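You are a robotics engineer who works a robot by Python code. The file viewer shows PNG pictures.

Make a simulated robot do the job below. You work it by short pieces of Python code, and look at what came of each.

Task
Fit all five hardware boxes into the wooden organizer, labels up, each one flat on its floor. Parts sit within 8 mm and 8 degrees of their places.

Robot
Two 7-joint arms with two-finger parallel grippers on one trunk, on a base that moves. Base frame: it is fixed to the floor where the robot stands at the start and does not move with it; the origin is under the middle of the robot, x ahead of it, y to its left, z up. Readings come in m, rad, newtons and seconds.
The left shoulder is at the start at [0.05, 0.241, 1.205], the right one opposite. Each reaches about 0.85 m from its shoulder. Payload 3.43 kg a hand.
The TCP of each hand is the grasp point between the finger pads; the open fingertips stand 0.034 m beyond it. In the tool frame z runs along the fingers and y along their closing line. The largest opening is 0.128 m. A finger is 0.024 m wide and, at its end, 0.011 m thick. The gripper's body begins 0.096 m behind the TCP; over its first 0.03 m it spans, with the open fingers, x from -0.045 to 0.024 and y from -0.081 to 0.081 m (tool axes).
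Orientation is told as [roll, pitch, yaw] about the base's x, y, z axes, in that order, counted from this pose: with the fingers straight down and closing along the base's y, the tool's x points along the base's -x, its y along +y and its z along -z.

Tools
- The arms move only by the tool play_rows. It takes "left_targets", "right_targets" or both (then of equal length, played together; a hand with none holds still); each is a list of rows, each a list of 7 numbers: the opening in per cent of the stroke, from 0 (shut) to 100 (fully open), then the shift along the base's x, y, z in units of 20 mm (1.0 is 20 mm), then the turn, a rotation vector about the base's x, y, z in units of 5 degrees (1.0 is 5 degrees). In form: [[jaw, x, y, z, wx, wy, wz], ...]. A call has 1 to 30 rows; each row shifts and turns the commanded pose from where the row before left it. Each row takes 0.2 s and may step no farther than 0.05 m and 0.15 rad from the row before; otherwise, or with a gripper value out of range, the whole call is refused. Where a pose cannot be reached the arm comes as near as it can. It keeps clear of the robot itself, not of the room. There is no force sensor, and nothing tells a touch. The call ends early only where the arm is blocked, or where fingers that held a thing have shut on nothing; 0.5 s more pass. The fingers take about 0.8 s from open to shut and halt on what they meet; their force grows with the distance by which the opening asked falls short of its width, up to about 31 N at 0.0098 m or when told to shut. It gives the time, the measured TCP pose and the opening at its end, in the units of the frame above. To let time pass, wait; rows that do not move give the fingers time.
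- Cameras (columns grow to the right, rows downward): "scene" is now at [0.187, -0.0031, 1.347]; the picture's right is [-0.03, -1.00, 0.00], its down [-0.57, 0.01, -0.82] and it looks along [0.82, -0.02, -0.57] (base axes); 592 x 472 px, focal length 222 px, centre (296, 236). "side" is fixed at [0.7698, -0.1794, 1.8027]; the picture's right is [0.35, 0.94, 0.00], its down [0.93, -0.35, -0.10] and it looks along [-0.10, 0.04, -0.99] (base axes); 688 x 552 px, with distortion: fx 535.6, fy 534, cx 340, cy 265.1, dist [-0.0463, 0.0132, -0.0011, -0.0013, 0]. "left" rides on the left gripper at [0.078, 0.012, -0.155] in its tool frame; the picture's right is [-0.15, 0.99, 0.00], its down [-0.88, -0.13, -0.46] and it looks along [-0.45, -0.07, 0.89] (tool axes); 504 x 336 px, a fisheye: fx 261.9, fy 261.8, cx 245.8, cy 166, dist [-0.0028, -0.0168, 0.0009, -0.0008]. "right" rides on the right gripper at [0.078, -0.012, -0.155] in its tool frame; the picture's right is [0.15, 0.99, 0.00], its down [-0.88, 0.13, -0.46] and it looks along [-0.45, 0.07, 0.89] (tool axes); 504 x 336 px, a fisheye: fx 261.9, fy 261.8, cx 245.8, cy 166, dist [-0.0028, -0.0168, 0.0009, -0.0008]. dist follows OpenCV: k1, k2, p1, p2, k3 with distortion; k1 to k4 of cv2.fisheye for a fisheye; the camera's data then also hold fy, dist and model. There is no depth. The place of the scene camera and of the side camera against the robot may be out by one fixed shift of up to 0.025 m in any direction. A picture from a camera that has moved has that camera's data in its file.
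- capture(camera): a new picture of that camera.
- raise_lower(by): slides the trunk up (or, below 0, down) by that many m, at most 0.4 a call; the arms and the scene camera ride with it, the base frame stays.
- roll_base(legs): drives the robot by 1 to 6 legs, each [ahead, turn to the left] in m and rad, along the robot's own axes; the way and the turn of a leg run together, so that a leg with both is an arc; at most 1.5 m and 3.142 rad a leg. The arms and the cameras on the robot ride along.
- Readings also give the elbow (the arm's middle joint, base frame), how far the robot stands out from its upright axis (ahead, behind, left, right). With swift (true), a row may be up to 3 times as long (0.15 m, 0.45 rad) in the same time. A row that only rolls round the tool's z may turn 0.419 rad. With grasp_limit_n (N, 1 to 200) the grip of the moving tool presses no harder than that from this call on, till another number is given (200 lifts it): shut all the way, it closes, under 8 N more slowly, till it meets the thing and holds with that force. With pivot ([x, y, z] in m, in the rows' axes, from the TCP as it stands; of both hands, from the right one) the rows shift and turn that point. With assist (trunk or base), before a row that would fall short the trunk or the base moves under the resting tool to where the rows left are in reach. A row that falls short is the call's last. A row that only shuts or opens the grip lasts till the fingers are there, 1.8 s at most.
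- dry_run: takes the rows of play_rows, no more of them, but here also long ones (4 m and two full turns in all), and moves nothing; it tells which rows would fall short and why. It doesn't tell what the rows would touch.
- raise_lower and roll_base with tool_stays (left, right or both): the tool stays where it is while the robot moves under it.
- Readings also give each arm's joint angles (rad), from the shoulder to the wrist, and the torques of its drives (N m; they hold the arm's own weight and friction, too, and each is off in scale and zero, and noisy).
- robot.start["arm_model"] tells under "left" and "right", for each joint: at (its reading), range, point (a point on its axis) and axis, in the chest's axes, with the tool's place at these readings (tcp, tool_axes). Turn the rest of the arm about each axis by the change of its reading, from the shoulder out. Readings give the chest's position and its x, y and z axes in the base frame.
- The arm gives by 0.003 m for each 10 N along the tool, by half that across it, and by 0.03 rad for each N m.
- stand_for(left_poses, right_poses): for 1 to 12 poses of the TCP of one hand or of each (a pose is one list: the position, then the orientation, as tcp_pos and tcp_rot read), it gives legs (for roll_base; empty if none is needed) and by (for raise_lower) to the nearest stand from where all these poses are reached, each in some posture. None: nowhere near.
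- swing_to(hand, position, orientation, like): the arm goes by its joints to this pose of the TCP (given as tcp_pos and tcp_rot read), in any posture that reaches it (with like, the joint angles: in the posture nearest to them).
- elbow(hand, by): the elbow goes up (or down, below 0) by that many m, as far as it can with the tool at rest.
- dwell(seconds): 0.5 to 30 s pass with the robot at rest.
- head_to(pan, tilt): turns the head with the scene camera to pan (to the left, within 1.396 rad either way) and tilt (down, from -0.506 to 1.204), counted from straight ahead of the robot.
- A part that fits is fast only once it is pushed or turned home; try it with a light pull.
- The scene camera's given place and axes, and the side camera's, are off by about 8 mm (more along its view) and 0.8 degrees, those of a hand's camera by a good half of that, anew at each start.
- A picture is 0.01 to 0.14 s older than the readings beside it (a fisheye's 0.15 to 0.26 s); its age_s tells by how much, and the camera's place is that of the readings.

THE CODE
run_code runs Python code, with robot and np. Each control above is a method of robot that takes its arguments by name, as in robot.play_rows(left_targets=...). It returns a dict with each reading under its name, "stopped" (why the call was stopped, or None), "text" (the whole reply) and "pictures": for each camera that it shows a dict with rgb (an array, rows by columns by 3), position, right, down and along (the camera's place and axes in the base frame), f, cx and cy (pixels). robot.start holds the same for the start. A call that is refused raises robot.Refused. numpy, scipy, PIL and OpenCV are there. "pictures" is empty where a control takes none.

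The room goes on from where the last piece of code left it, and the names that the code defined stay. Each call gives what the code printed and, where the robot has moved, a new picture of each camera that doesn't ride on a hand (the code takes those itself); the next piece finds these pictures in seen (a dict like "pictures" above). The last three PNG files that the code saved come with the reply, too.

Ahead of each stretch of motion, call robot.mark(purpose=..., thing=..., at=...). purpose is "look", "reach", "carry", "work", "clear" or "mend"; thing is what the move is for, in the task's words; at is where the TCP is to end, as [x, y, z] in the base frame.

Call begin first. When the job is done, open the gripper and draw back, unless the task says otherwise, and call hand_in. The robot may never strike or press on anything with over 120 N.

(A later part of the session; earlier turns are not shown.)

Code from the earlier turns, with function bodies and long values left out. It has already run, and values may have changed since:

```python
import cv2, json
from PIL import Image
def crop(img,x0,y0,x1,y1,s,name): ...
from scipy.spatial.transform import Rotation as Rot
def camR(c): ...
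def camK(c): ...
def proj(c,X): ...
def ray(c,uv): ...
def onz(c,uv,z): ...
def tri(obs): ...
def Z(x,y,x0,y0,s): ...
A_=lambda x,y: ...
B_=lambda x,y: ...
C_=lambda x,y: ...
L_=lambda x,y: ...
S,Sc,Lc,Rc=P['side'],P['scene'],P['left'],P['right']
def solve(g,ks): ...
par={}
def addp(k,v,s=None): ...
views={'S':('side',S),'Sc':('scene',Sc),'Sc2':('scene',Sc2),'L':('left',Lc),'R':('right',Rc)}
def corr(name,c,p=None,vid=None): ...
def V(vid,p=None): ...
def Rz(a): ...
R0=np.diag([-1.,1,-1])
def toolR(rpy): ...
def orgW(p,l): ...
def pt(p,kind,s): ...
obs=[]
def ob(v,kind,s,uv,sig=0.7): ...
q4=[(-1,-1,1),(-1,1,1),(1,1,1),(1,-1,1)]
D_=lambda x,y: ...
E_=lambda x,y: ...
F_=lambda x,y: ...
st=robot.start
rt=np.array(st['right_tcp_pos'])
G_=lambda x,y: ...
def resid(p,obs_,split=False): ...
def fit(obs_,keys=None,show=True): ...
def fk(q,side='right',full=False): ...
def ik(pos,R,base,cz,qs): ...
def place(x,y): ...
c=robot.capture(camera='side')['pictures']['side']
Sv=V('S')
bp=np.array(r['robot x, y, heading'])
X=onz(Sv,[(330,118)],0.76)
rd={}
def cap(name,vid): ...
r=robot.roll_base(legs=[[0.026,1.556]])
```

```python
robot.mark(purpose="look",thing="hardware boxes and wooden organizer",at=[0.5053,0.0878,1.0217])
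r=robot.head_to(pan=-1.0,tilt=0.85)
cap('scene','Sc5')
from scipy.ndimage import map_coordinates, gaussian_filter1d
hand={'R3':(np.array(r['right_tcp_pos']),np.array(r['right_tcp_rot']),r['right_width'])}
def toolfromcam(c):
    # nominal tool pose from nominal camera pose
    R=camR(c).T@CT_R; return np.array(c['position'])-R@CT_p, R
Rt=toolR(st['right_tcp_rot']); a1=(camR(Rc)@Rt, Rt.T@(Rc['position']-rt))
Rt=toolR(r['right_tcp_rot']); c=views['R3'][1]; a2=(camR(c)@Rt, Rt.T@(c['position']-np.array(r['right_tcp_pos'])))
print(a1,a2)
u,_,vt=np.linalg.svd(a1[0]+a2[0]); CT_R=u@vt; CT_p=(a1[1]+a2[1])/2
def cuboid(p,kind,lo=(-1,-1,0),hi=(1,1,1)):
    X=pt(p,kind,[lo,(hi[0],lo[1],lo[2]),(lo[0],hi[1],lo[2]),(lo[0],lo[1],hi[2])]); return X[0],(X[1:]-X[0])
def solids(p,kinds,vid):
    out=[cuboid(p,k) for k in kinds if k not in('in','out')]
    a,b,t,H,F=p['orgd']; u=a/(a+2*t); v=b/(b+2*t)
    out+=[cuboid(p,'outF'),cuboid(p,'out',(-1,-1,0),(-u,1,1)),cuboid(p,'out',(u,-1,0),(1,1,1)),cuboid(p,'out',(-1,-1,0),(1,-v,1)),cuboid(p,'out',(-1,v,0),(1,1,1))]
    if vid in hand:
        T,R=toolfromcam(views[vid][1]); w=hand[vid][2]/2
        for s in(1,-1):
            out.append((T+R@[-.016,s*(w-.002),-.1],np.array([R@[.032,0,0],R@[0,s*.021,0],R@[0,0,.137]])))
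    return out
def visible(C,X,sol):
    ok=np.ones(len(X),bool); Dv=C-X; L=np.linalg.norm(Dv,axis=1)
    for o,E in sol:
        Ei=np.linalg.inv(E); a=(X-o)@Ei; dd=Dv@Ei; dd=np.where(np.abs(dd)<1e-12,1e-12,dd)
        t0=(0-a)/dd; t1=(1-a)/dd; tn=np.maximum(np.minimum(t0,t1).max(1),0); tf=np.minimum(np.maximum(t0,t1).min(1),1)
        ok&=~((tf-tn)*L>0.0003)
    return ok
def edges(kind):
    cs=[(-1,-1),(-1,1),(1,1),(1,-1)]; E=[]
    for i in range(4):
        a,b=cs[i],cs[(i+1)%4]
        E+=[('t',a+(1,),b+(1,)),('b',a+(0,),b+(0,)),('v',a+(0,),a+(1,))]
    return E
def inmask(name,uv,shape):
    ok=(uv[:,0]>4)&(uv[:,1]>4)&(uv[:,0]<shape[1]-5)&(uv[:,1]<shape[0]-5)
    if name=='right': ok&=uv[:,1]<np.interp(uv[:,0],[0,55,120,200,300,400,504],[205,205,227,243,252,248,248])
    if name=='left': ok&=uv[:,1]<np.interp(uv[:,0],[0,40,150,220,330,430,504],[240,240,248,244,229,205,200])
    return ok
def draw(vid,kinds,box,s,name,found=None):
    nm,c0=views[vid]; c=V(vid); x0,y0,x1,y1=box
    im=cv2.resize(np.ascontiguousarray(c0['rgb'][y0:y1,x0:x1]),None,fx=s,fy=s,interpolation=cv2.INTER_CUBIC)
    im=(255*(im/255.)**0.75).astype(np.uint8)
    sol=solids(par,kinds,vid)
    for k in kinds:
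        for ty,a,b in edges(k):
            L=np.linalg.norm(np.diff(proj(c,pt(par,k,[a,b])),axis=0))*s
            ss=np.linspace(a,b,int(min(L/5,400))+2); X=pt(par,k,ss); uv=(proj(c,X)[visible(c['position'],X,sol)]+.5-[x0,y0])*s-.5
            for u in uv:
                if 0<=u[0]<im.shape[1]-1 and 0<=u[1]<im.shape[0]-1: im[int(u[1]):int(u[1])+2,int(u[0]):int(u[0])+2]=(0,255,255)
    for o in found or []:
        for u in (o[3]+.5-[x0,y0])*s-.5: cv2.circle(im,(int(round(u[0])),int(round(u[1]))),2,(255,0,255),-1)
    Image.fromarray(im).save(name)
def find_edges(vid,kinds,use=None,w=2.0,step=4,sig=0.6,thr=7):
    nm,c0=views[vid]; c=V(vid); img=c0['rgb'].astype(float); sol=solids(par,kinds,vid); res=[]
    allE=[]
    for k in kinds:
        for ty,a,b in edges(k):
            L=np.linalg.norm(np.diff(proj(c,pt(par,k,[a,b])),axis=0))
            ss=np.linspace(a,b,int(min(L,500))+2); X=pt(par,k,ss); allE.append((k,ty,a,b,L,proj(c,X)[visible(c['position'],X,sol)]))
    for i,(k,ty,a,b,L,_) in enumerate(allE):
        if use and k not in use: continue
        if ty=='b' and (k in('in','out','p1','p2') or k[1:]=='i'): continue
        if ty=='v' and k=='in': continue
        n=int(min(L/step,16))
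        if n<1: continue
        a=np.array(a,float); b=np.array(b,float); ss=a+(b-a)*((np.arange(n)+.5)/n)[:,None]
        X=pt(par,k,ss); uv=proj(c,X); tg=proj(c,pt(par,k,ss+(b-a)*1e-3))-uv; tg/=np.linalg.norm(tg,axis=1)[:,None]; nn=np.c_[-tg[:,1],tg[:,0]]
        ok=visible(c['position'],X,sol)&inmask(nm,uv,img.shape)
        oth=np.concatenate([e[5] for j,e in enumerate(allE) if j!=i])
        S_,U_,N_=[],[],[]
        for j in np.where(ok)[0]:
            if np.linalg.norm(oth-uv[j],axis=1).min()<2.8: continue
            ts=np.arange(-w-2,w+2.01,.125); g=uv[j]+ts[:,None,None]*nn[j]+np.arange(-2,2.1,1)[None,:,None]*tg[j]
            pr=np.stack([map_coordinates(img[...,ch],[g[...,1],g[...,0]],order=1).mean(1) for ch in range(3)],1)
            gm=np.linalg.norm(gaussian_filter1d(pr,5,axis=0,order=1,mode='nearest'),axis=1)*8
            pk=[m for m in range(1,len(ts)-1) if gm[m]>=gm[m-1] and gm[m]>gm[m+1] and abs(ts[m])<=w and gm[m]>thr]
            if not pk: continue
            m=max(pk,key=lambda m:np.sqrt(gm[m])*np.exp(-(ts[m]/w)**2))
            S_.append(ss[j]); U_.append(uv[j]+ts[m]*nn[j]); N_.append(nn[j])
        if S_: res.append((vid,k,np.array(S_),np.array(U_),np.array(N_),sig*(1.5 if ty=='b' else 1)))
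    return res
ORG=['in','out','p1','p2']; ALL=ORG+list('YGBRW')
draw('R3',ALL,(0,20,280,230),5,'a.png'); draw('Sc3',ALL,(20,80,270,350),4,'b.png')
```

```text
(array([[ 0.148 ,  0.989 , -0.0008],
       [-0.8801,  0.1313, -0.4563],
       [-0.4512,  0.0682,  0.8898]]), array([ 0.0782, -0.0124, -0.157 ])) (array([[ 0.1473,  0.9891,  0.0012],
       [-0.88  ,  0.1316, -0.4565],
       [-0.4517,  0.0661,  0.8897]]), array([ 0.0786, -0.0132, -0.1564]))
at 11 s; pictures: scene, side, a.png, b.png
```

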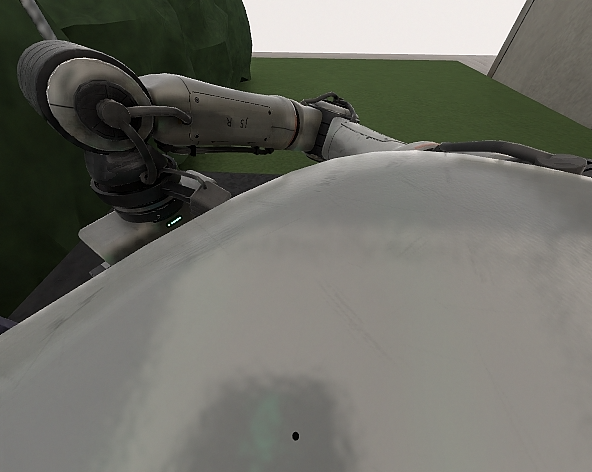

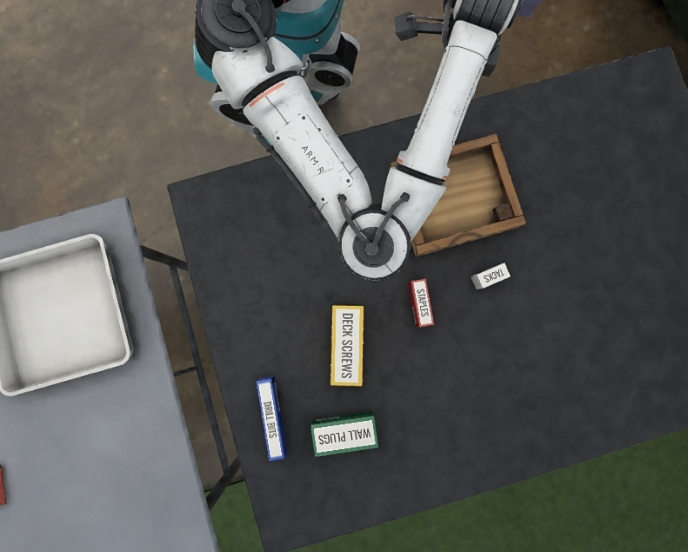

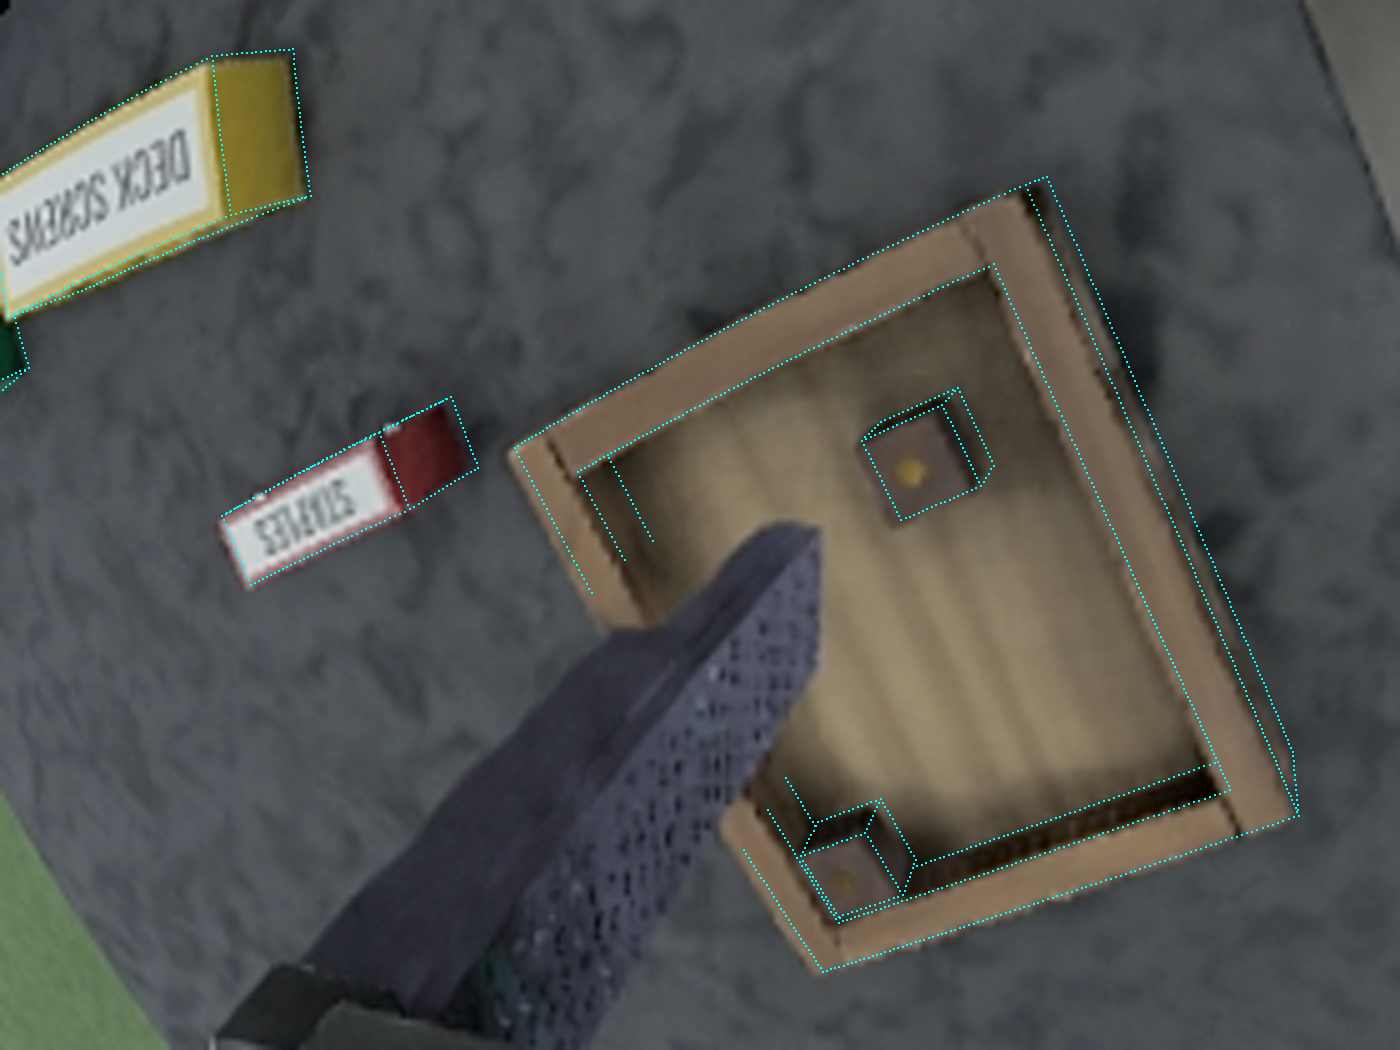

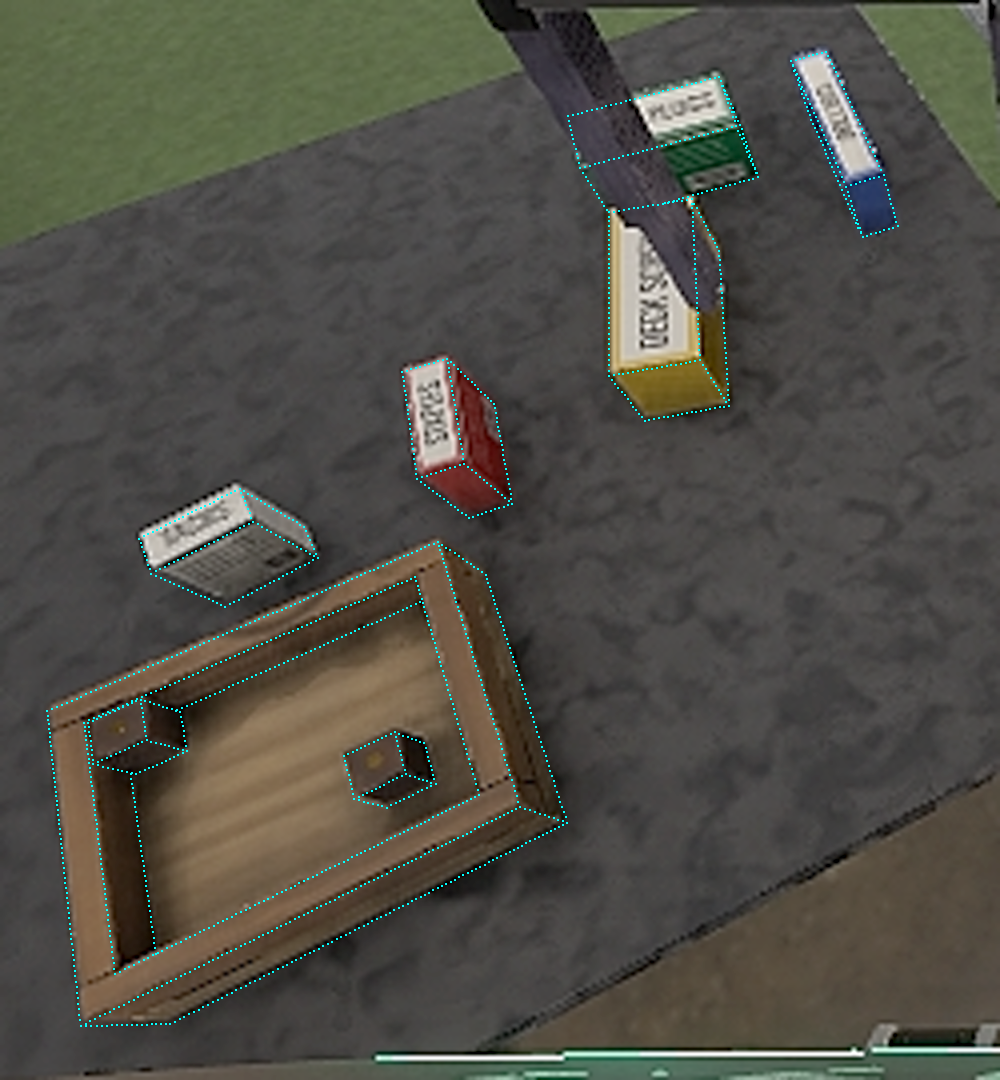

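```python
def addv(vid,s=.0007,a=.0012): addp('v_'+vid,[0]*6,[s]*3+[a]*3)
addv('R3'); addv('Sc3',.002,.002)
obs=[o for o in obs if not(o[0]=='L' and o[1]=='out')]
ob('R3','p1',(0,0,1),Z(910,470,0,20,5),.4); ob('R3','p2',(0,0,1),Z(843,881,0,20,5),.4); ob('R3','Y',(1,1,1),Z(7,322,0,20,5))
fit(obs,show=False)
EO={}
for it in range(2):
    EO['R3']=find_edges('R3',ALL,use=ORG+['Y','R'],w=1.8); EO['Sc3']=find_edges('Sc3',ALL,use=ORG+['R','W','B'],w=1.5); EO['S']=find_edges('S',ALL,w=1.3)
    fit(obs+sum(EO.values(),[]),show=it==1)
from scipy.spatial.transform import Slerp
cmd={'p':np.array(r['right_tcp_pos']),'R':Rot.from_euler('xyz',r['right_tcp_rot']),'j':100.0}
def jaw(w): return float(np.clip(w/0.128*100,0,100))
def mkrows(wps,v=0.16,wv=0.55,nmin=2,rnd=0.02):
    # wps: list of (pos, rpy, jaw); polyline with rounded corners, eased in and out
    e0=cmd['R'].as_euler('xyz'); e0[2]+=2*np.pi*np.round((cmd.get('yaw',e0[2])-e0[2])/(2*np.pi))
    Q=np.array([np.r_[cmd['p'],e0,cmd['j']]]+[np.r_[a,b,j] for a,b,j in wps])
    dt=np.maximum(np.maximum(np.linalg.norm(np.diff(Q[:,:3],axis=0),axis=1)/v,np.linalg.norm(np.diff(Q[:,3:6],axis=0),axis=1)/wv),1e-4)
    T=np.r_[0,np.cumsum(dt)]; n=max(nmin,int(np.ceil(T[-1]/0.2+1.5)))
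    wt=np.minimum(1,np.minimum(np.arange(n)+1,n-np.arange(n))/2.5); tt=np.cumsum(wt)/wt.sum()*T[-1]
    f=lambda t:np.array([np.interp(t,T,Q[:,k]) for k in range(7)]).T
    out=[]
    for t in tt:
        h=max(0,min(rnd/v,t,T[-1]-t)); out.append(f(np.linspace(t-h,t+h,9)).mean(0))
    rows=[]; pp=Q[0]
    for q in out:
        w=(Rot.from_euler('xyz',q[3:6])*Rot.from_euler('xyz',pp[3:6]).inv()).as_rotvec()
        rows.append([float(np.clip(q[6],0,100)),*map(float,(q[:3]-pp[:3])/0.02),*map(float,np.degrees(w)/5)]); pp=q
    return rows,Q[-1]
def brief(r):
    print('stopped',r['stopped'],'t',r['time_s'],'pos',r['right_tcp_pos'],'rot',np.round(np.degrees(r['right_tcp_rot']),2),'w',r['right_width'],'q',r['right_joint angles'],'tau',r['right_joint torques'],'elbow',r['right_elbow'],'chest',r['chest position'])
    print('  cmd',cmd['p'],np.round(cmd['R'].as_euler('xyz',degrees=True),2))
last=r
def play(rows,q,**kw):
    global last
    r=robot.play_rows(right_targets=rows,**kw); last=r
    cmd.update(p=q[:3].copy(),R=Rot.from_euler('xyz',q[3:6]),j=rows[-1][0],yaw=q[5]); brief(r)
    if r['stopped']: print(r['text'])
    return r
def go(wps,pre=[],post=[],kw={},**k):
    rows,q=mkrows(wps,**k); return play(pre+rows+post,q,**kw)
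def look(vid):
    cap('right',vid); hand[vid]=(np.array(last['right_tcp_pos']),np.array(last['right_tcp_rot']),last['right_width']); addv(vid)
pY=par['pY']
wps=[([pY[0],pY[1],0.885],[0,0,pY[2]],jaw(0.085))]
rows,q=mkrows(wps,v=0.18,wv=0.6); print(len(rows)); print(robot.dry_run(right_targets=rows)['text'])
```

```text
c_side [-0.0111  0.0065 -0.01    0.0011 -0.0018 -0.0109] +- [0.0041 0.0043 0.0044 0.0043 0.0042 0.0022]
c_scene [ 0.007   0.0005  0.0088 -0.0098  0.0099  0.0111] +- [0.0033 0.0027 0.0015 0.0024 0.0023 0.0014]
s_scene [ 0.0009 -0.0117 -0.0021] +- [0.0029 0.0035 0.0028]
c_left [0.0021 0.0024 0.0068 0.0047 0.0025 0.007 ] +- [0.0022 0.0025 0.0023 0.0055 0.0048 0.0037]
c_right [ 0.0033 -0.001  -0.0003 -0.0029 -0.0013 -0.0064] +- [0.0016 0.002  0.0016 0.0038 0.0031 0.0026]
zt [0.7671] +- [0.0023]
org [ 0.629   0.1065 -0.0918] +- [0.0017 0.0013 0.0024]
orgd [0.1502 0.1802 0.0171 0.0443 0.0218] +- [0.0008 0.0009 0.0002 0.0008 0.0015]
post [ 0.0272  0.0446 -0.0303 -0.045   0.0593  0.0742] +- [0.0004 0.001  0.0004 0.0004 0.0005 0.0006]
pY [ 0.8202 -0.1969 -0.3947] +- [0.0027 0.0015 0.0042]
dY [0.1468 0.0581 0.0484] +- [0.001  0.0005 0.0009]
pG [ 0.972  -0.2617  1.3419] +- [0.0036 0.0019 0.0051]
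dG [0.1165 0.0581 0.0465] +- [0.0009 0.0005 0.0014]
pB [ 0.8949 -0.3769 -0.1988] +- [0.0032 0.0024 0.0056]
dB [0.1468 0.028  0.0467] +- [0.0013 0.0006 0.0026]
pR [ 0.7977 -0.0383 -0.2143] +- [0.0025 0.0013 0.0077]
dR [0.0872 0.0254 0.0491] +- [0.0009 0.0005 0.001 ]
pW [0.7997 0.1073 1.5934] +- [0.0025 0.0015 0.0116]
dW [0.0585 0.0284 0.0443] +- [0.0007 0.0006 0.0009]
tnr [ 0.3924 -0.4138] +- [0.002  0.0027]
tnl [0.4922 0.6608] +- [0.0025 0.0046]
v_R3 [-0.0003 -0.     -0.     -0.0001  0.0003  0.0002] +- [0.0007 0.0007 0.0007 0.0012 0.0012 0.0012]
v_Sc3 [-0.0008  0.0001  0.0008  0.0001 -0.0004 -0.0003] +- [0.0017 0.0016 0.0015 0.0017 0.0017 0.0015]
rms 0.5316764108138698
14
every row is in reach
at 11 s; pictures: scene, side
```

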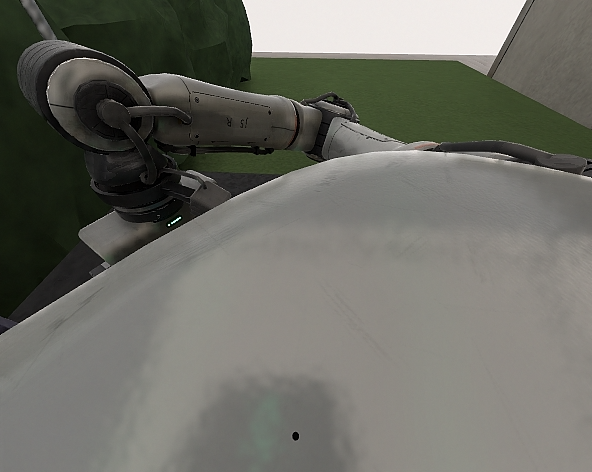

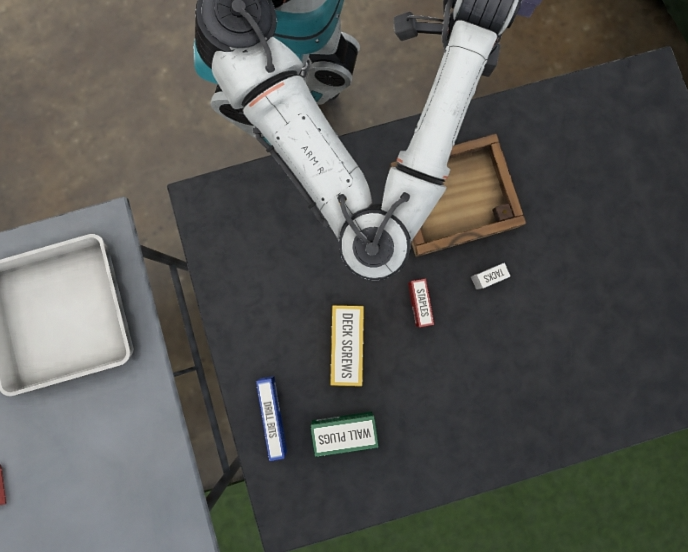

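```python
robot.mark(purpose="reach",thing="deck screws box",at=[float(pY[0]),float(pY[1]),0.829])
go(wps,v=0.18,wv=0.6); look('R4')
draw('R4',ALL,(0,0,504,280),3,'a.png')
```

```text
stopped None t 13.9 pos [0.8206, -0.1984, 0.8856] rot [ -0.11  -0.06 -22.52] w 0.086 q [1.042, 1.81, -1.44, 1.728, -1.508, 1.176, -1.871] tau [2.37, 6.67, 3.94, -0.96, 0.04, 0.07, 0.03] elbow [0.6292, -0.3981, 1.2359] chest [0.1763, -0.0903, 1.2057]
  cmd [ 0.8202 -0.1969  0.885 ] [  0.     0.   -22.61]
at 14 s; pictures: scene, side, a.png
```

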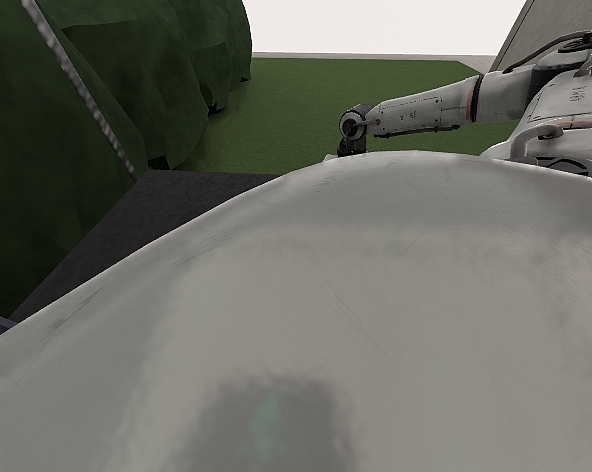

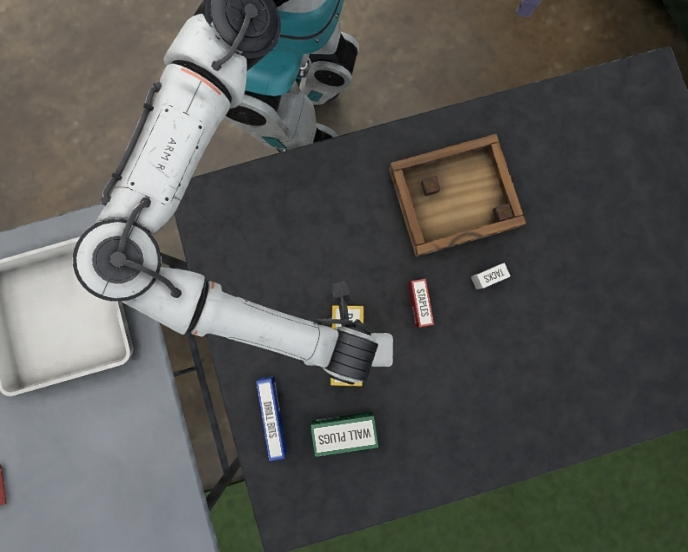

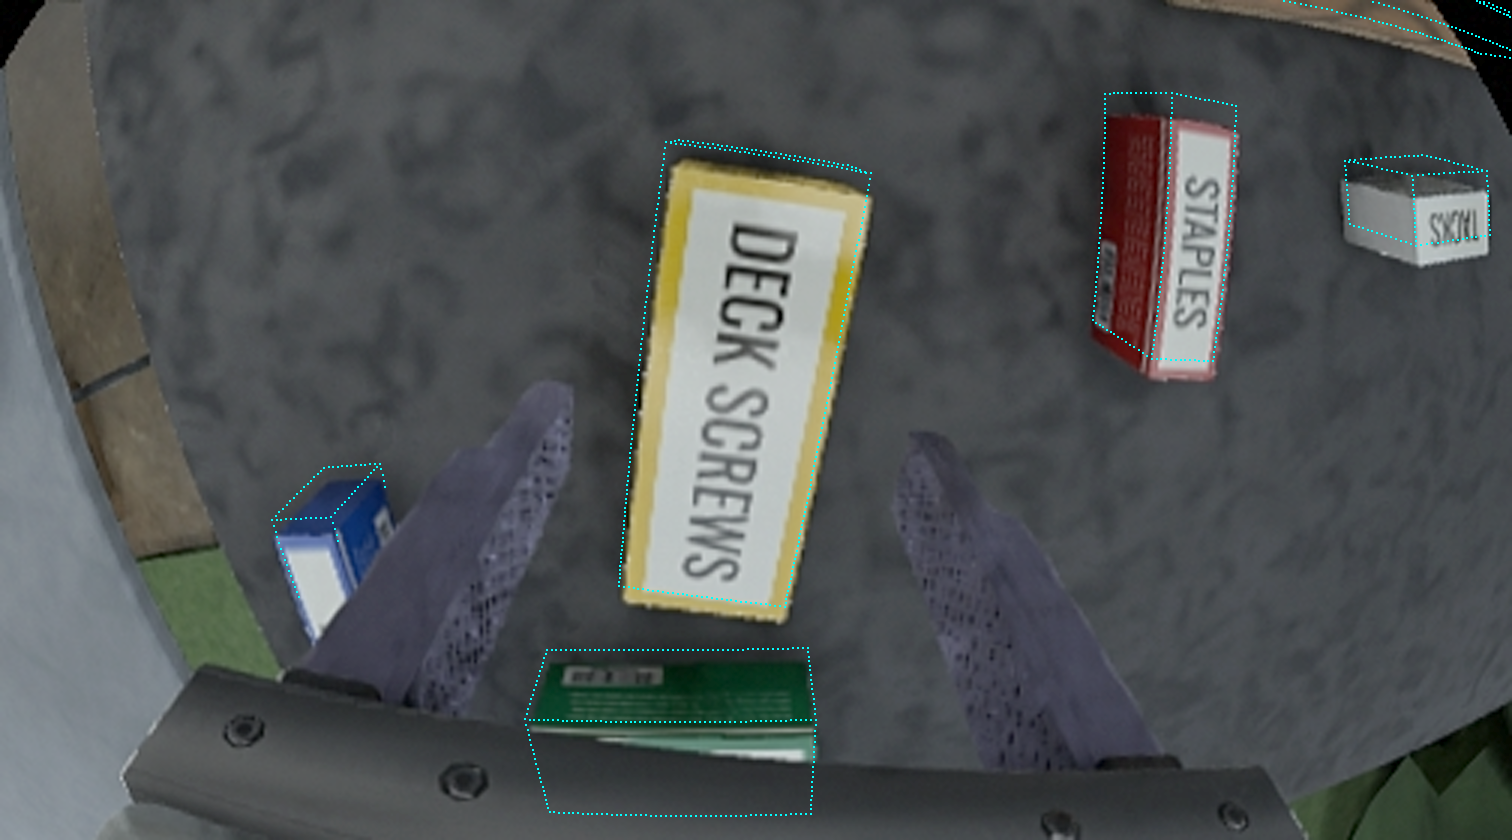

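```python
old=views['R4'][1]; look('R4'); new=views['R4'][1]
print(old['position'],new['position'],cv2.phaseCorrelate(old['rgb'][:120].mean(2),new['rgb'][:120].mean(2)))
def cropg(img,x0,y0,x1,y1,s,name,g=.75):
    c=cv2.resize(np.ascontiguousarray(img[y0:y1,x0:x1]),None,fx=s,fy=s,interpolation=cv2.INTER_CUBIC); c=(255*(c/255.)**g).astype(np.uint8)
    if name: Image.fromarray(c).save(name)
    return c
def drawtips(vid,box,s,name):
    c=V(vid); T,R=toolfromcam(views[vid][1]); w=hand[vid][2]/2; im=cropg(views[vid][1]['rgb'],*box,s,None)
    for sg in(1,-1):
        for x in(-.012,0,.012):
            for z in(.034,0,-.04):
                u=(proj(c,T+R@[x,sg*w,z])[0]+.5-box[:2])*s-.5; cv2.circle(im,(int(u[0]),int(u[1])),3,(0,255,0),-1)
    Image.fromarray(im).save(name)
drawtips('R4',(130,40,360,250),6,'a.png'); drawtips('R3',(100,100,400,250),5,'b.png')
```

```text
[ 0.7435 -0.1785  1.0413] [ 0.7435 -0.1785  1.0413] ((0.0017330462270024327, -0.00128331428580708), 0.987537607733051)
at 14 s; pictures: a.png, b.png
```

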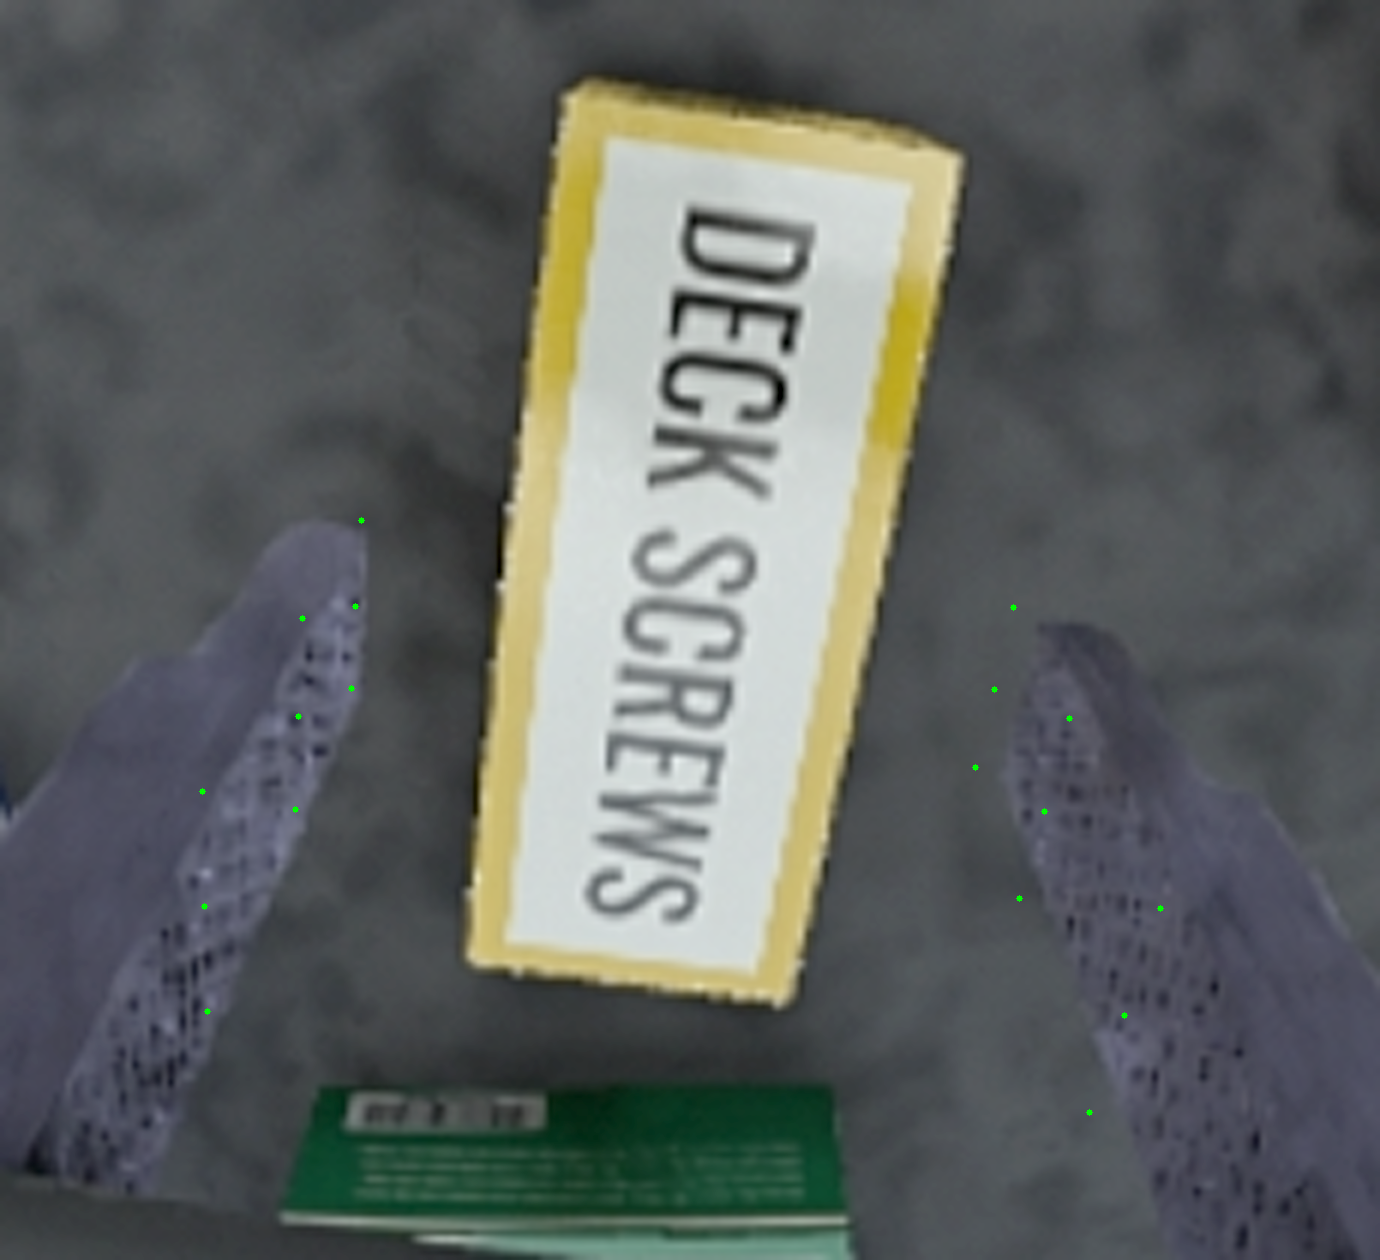

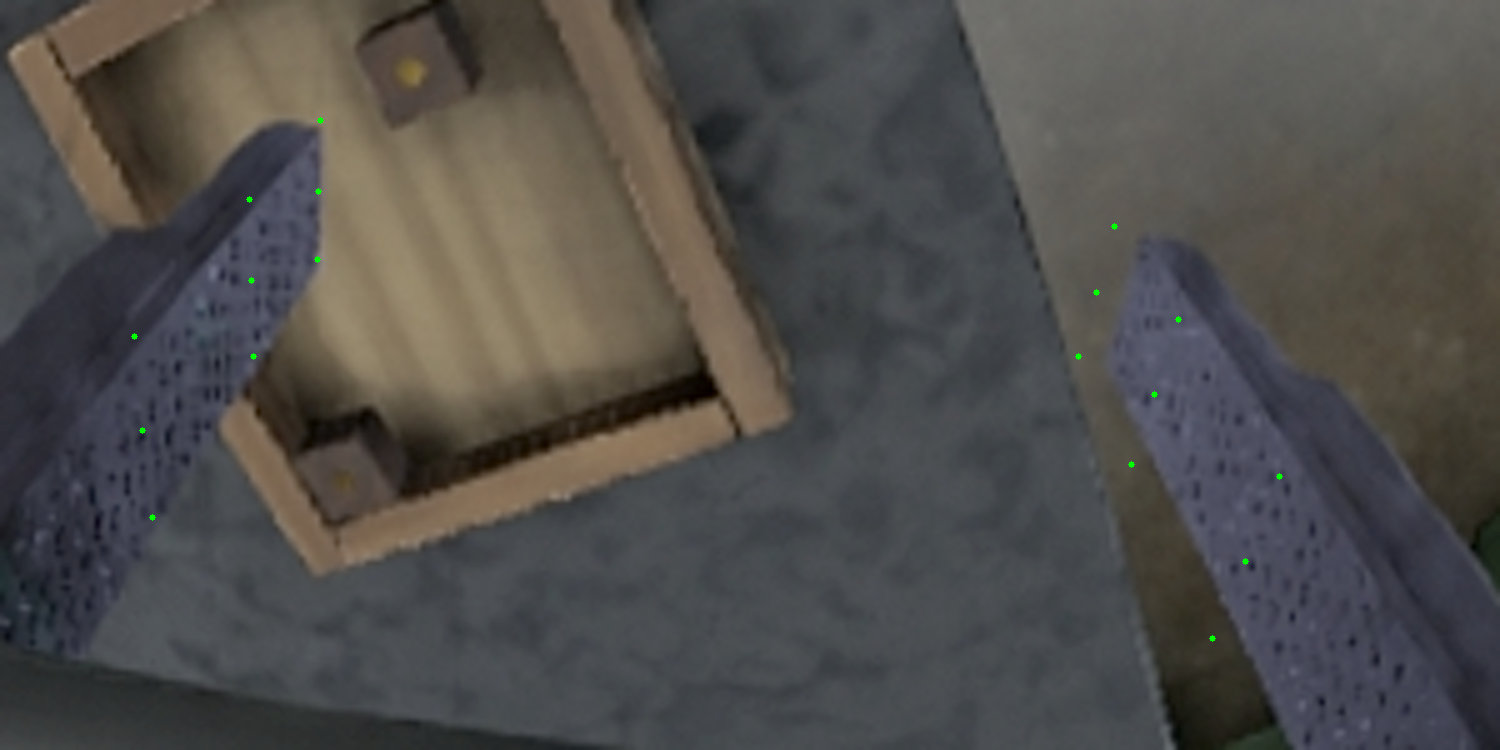

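```python
def ct_samples():
    o=[a1[1]]
    for v,(T,rp,w) in hand.items(): o.append(toolR(rp).T@(views[v][1]['position']-T))
    return np.array(o)
print(ct_samples())
CT_p=np.array([0.0783,-0.0122,-0.1555])
views['T']=('right',dict(Rc,position=CT_p,right=CT_R[0],down=CT_R[1],along=CT_R[2]))
addp('fing',[.0115,0,.034],[.001,.0007,.0005])
def extra_pt(p,kind,s):
    if kind=='tip':
        f=p['fing']; return np.c_[s[:,0]*f[0],s[:,1]+np.sign(s[:,1])*f[1],np.full(len(s),f[2])]
    if kind[0]=='h': # held box: 'h'+box+':'+view
        k=kind[1]; vid=kind[3:]; h=p['h'+k]; dd=p['d'+k]
        X=((s-[0,0,1])*[dd[0]/2,dd[1]/2,dd[2]])@Rot.from_euler('zyx',h[3:][::-1]).as_matrix().T+h[:3]   # upright hand axes
        X=X@R0; cT=V('T',p); c=V(vid,p)
        return ((X-cT['position'])@camR(cT).T)@camR(c)+c['position']
H_=lambda x,y:Z(x,y,130,40,6); I_=lambda x,y:Z(x,y,100,100,5)
ob('T','tip',[(1,-.043,0),(-1,-.043,0),(1,.043,0),(-1,.043,0)],[H_(367,526),H_(358,690),H_(1040,621),H_(1001,775)],.6)
ob('T','tip',[(1,-.064,0),(-1,-.064,0),(1,.064,0),(-1,.064,0)],[I_(322,126),I_(319,260),I_(1145,236),I_(1109,364)],.6)
ob('R4','Y',q4,[H_(564,96),H_(964,155),H_(792,1005),H_(468,964)],.6)
ob('R4','R',q4+[(-1,-1,0),(1,-1,0)],[L_(1168,117),L_(1240,129),L_(1215,379),L_(1149,378),L_(1107,115),L_(1092,340)],.8)
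ob('R4','G',[(-1,1,0),(1,1,0),(-1,1,1),(1,1,1)],[H_(320,1087),H_(831,1087),H_(280,1226),H_(852,1235)],.8)
ob('R4','W',[(-1,-1,1),(1,-1,1),(1,1,1),(-1,1,1),(-1,-1,0)],[L_(1418,266),L_(1489,255),L_(1487,192),L_(1415,196),L_(1344,240)],.8)
fit(obs+sum(EO.values(),[]))
draw('R4',ALL,(0,0,504,280),3,'a.png'); drawtips('R4',(130,40,360,250),4,'b.png')
```

```text
[[ 0.0782 -0.0124 -0.157 ]
 [ 0.0786 -0.0132 -0.1564]
 [ 0.0787 -0.0115 -0.1558]]
c_side [-0.0078  0.0088 -0.0196  0.0052  0.0023 -0.0111] +- [0.0039 0.0041 0.0022 0.004  0.0039 0.0016]
c_scene [ 0.0055 -0.0008  0.0101 -0.0108  0.0088  0.0109] +- [0.0033 0.0027 0.0014 0.002  0.0019 0.0012]
s_scene [-0.0018 -0.0137 -0.0015] +- [0.0026 0.0035 0.0026]
c_left [0.0024 0.003  0.008  0.0056 0.0026 0.0071] +- [0.0022 0.0024 0.0022 0.0054 0.0047 0.0035]
c_right [ 0.0007 -0.002   0.0014 -0.0022 -0.0001 -0.0043] +- [0.0005 0.0006 0.0012 0.0025 0.0021 0.0016]
zt [0.7616] +- [0.0018]
org [ 0.6337  0.1066 -0.0915] +- [0.0008 0.0008 0.0019]
orgd [0.152  0.1821 0.0173 0.0448 0.0221] +- [0.0005 0.0006 0.0001 0.0007 0.0015]
post [ 0.0275  0.0451 -0.0307 -0.0454  0.0601  0.0751] +- [0.0004 0.0009 0.0004 0.0004 0.0004 0.0005]
pY [ 0.8276 -0.2004 -0.3942] +- [0.0011 0.0007 0.0031]
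dY [0.1488 0.0587 0.0484] +- [0.0007 0.0004 0.0008]
pG [ 0.9816 -0.2662  1.3421] +- [0.0016 0.001  0.0046]
dG [0.1181 0.0589 0.0475] +- [0.0006 0.0004 0.001 ]
pB [ 0.9035 -0.3833 -0.1993] +- [0.0015 0.0013 0.0054]
dB [0.1492 0.0283 0.0469] +- [0.0011 0.0006 0.0026]
pR [ 0.8045 -0.0397 -0.2108] +- [0.001  0.0007 0.0061]
dR [0.0878 0.0263 0.0495] +- [0.0006 0.0004 0.0008]
pW [0.8067 0.1075 1.5884] +- [0.0011 0.0009 0.0097]
dW [0.0591 0.0286 0.0453] +- [0.0007 0.0005 0.0008]
tnr [ 0.3944 -0.4199] +- [0.0017 0.002 ]
tnl [0.4955 0.6661] +- [0.0022 0.0036]
v_R3 [-0.0004  0.0002  0.0004  0.0004  0.0002 -0.0004] +- [0.0006 0.0006 0.0006 0.0011 0.0011 0.001 ]
v_Sc3 [-0.0006 -0.0005  0.0016 -0.0001 -0.0012 -0.0006] +- [0.0017 0.0015 0.0014 0.0017 0.0016 0.0015]
v_R4 [-0.0005  0.0004 -0.0001  0.0003  0.0006  0.0007] +- [0.0006 0.0006 0.0006 0.0011 0.0012 0.0011]
fing [0.0115 0.001  0.0338] +- [0.0002 0.0004 0.0005]
rms 0.5615305600183824
at 14 s; pictures: a.png, b.png
```

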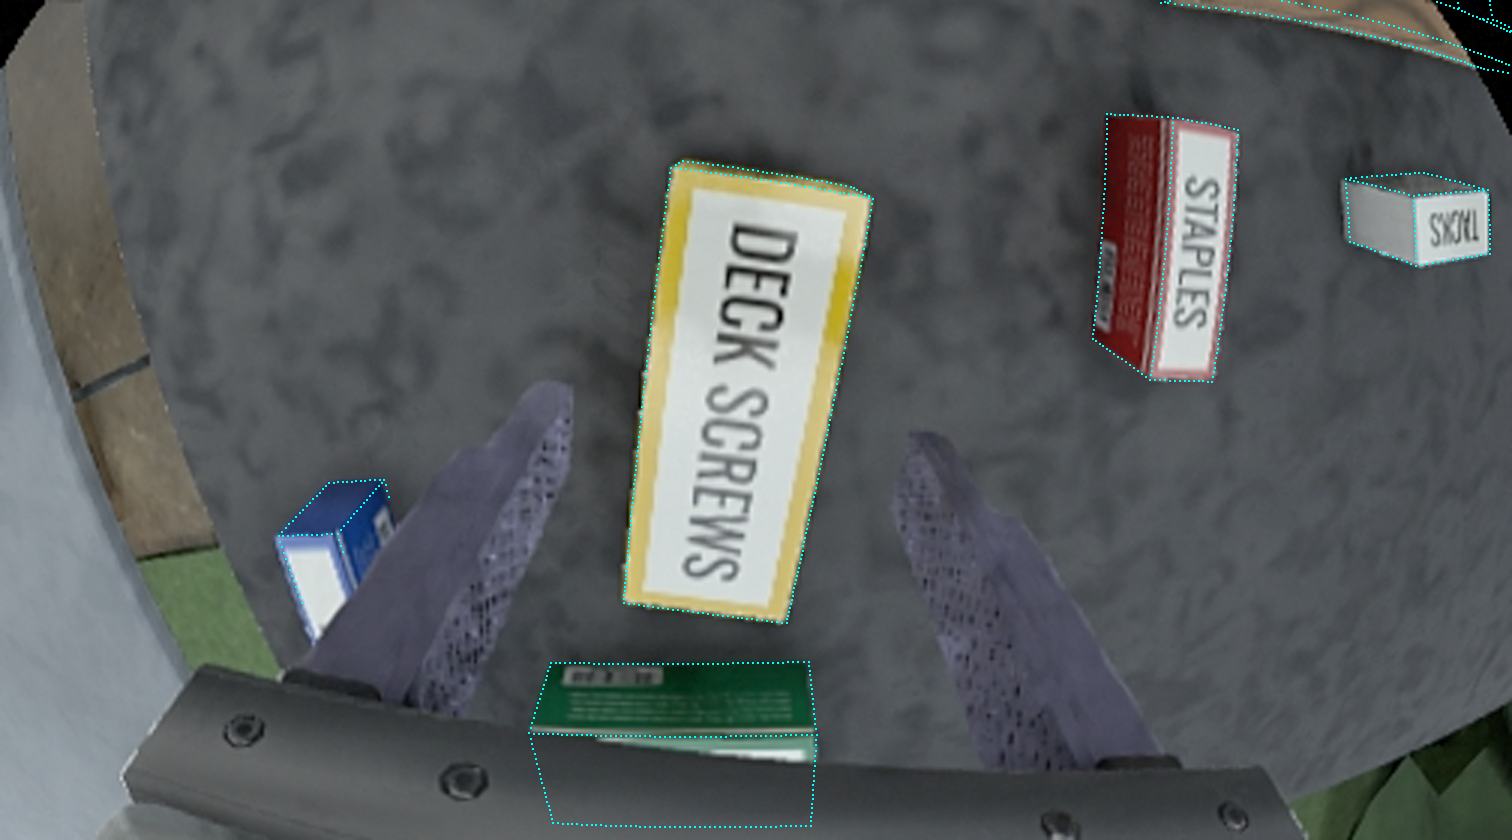

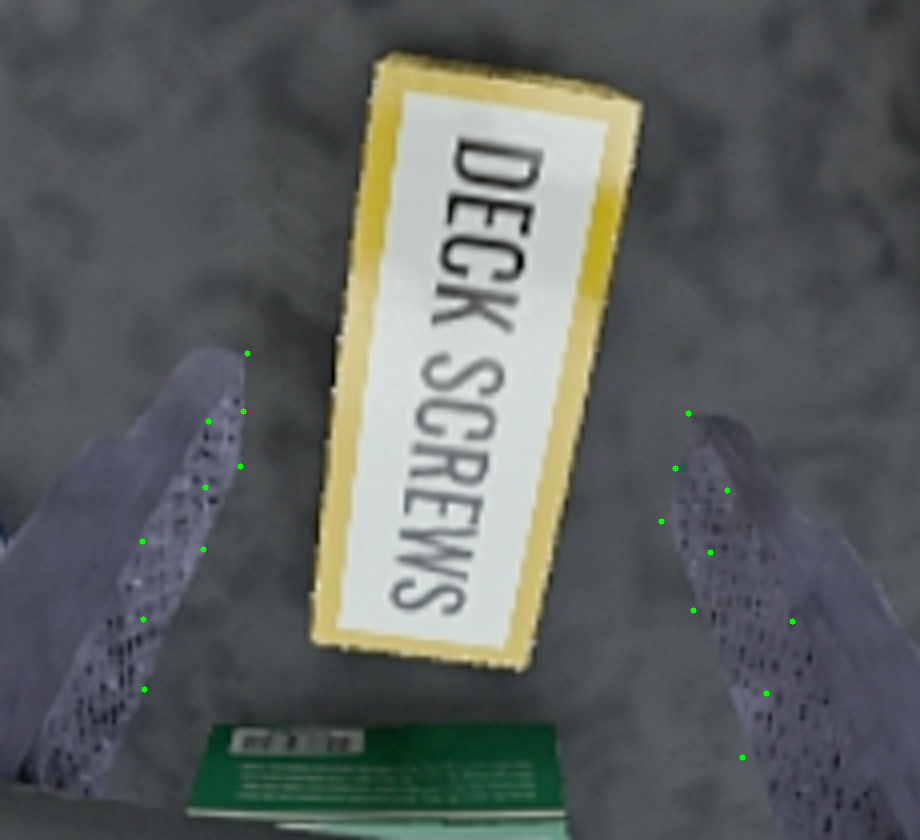

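```python
pY=par['pY']
robot.mark(purpose="reach",thing="deck screws box",at=[float(pY[0]),float(pY[1]),0.824])
tg=np.array([pY[0],pY[1]+0.0005,0.824])
go([(tg+[0,0,.03],[0,0,pY[2]],jaw(.085)),(tg,[0,0,pY[2]],jaw(.08))],v=0.08,post=[[0,0,0,0,0,0,0]],kw=dict(grasp_limit_n=25))
look('R5'); draw('R5',ALL,(0,0,504,280),3,'a.png')
```

```text
stopped None t 20.1 pos [0.8273, -0.2029, 0.845] rot [ -1.09  -0.34 -22.17] w 0.0258 q [0.979, 1.728, -1.499, 1.627, -1.511, 1.073, -1.904] tau [-2.7, -2.79, -2.4, -0.13, 0.45, -1.73, 0.52] elbow [0.6423, -0.3831, 1.225] chest [0.1704, -0.088, 1.2059]
  cmd [ 0.8276 -0.1999  0.824 ] [  0.     0.   -22.59]
at 20 s; pictures: scene, side, a.png
```

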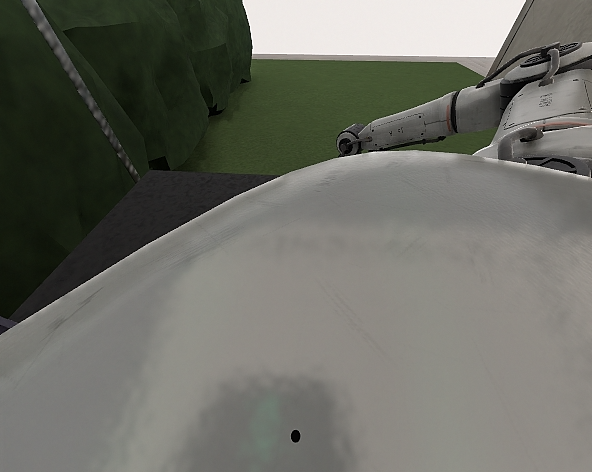

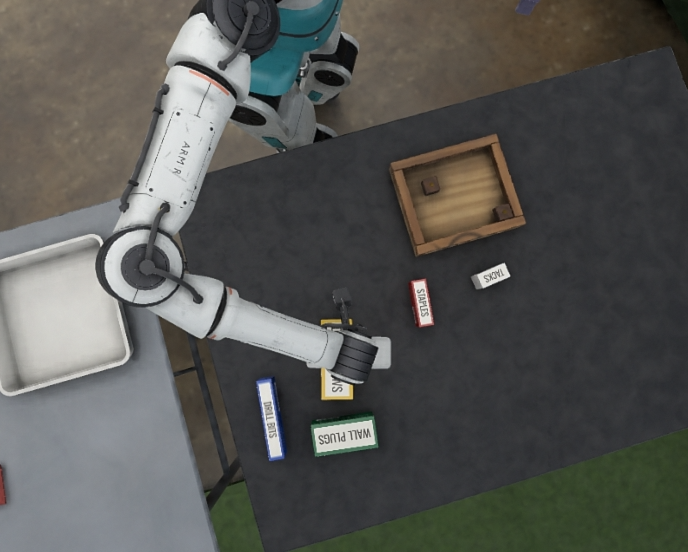

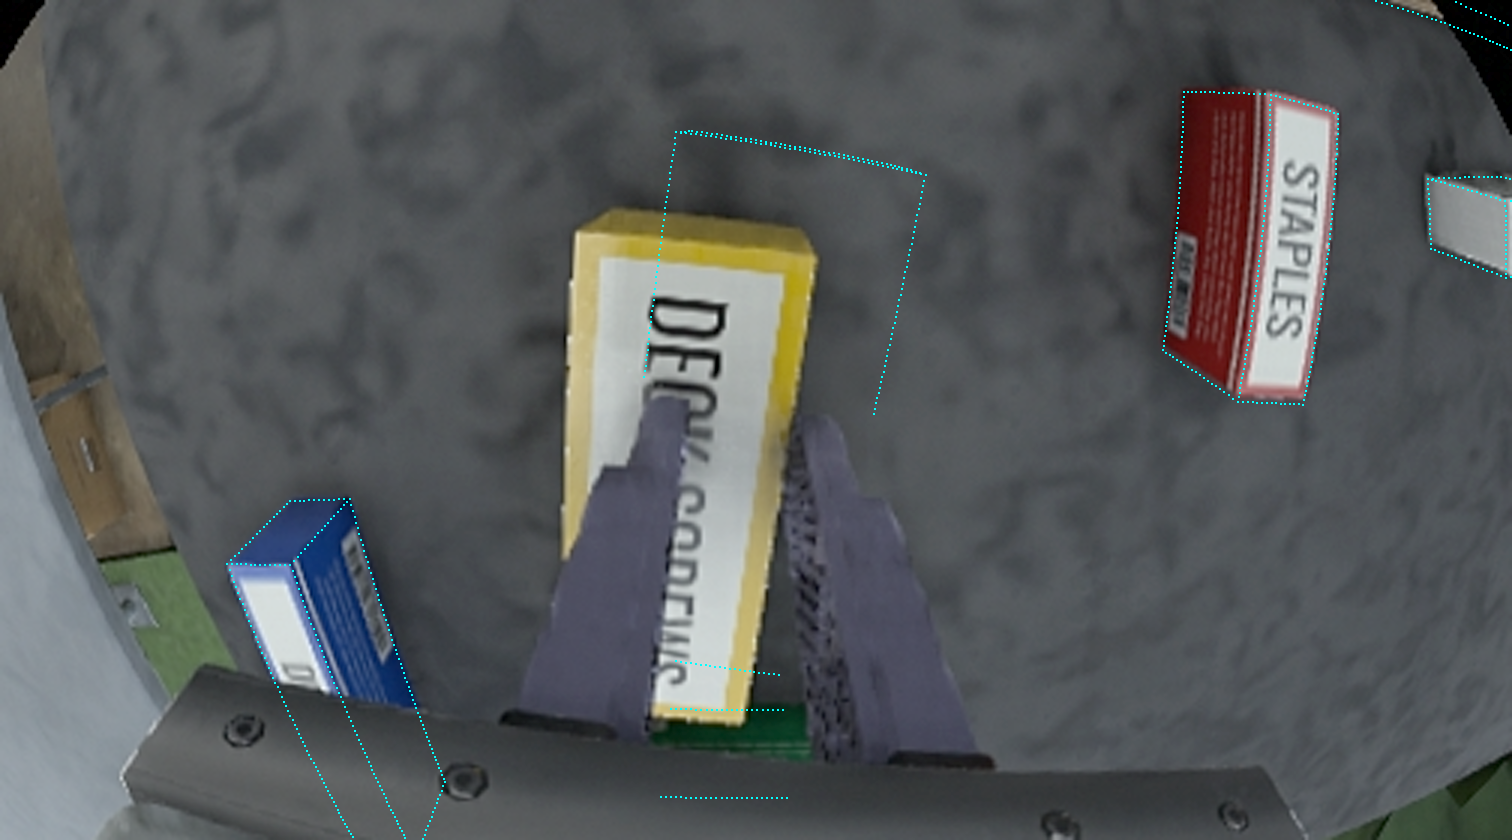

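```python
print(last['text'])
sv=dict(cmd); cmd.update(p=np.array([0.8202,-0.1969,0.885]),R=Rot.from_euler('xyz',[0,0,-0.3947]),j=jaw(.085),yaw=-0.3947)
rows,q=mkrows([(tg+[0,0,.03],[0,0,pY[2]],jaw(.085)),(tg,[0,0,pY[2]],jaw(.08))],v=0.08); print(np.array(rows)); cmd.update(sv)
p_,R_=fk(last['right_joint angles']); A=np.array(last['chest axes']).T; print(A@p_+last['chest position'])
crop(seen['side']['rgb'],240,270,450,480,4,'a.png')
```

```text
time_s: 20.1
left_tcp_pos: [0.3546, 0.3128, 1.0233]
left_tcp_rot: [-0.005, -0.002, 0.965]
left_width: 0.1279
left_joint angles: [1.751, 0.463, -1.621, 1.759, -1.408, 1.569, -1.848]
left_joint torques: [14.62, -1.51, 3.04, -0.86, -0.01, 0.0, 0.06]
left_elbow: [0.0698, 0.3889, 1.2558]
right_tcp_pos: [0.8273, -0.2029, 0.845]
right_tcp_rot: [-0.019, -0.006, -0.387]
right_width: 0.0258
right_joint angles: [0.979, 1.728, -1.499, 1.627, -1.511, 1.073, -1.904]
right_joint torques: [-2.7, -2.79, -2.4, -0.13, 0.45, -1.73, 0.52]
right_elbow: [0.6423, -0.3831, 1.225]
right joints allow a turn about the tool's z of: [4.887, -1.047]
trunk travel left (down, up): [-0.376, 0.025]
robot x, y, heading: [0.1751, -0.0912, 0.965]
stands out: [0.477, 0.28, 0.422, 0.646]
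chest position: [0.1704, -0.088, 1.2059]
chest axes: [[0.5709, 0.821, 0.0023], [-0.821, 0.5709, -0.004], [-0.0046, 0.0004, 1.0]]
head pan, tilt: [-1.0, 0.848]
[[66.4062  0.0649 -0.0262 -0.273   0.      0.      0.001 ]
 [66.38    0.1275 -0.0515 -0.5463  0.      0.      0.002 ]
 [65.7408  0.1058 -0.0427 -0.6902  0.      0.      0.0017]
 [64.6466  0.0655 -0.0264 -0.6957  0.      0.      0.001 ]
 [63.2339  0.0049 -0.002  -0.563   0.      0.      0.0001]
 [62.5     0.      0.     -0.2818  0.      0.      0.    ]]
[ 0.8258 -0.2022  0.8433]
at 20 s; pictures: a.png
```

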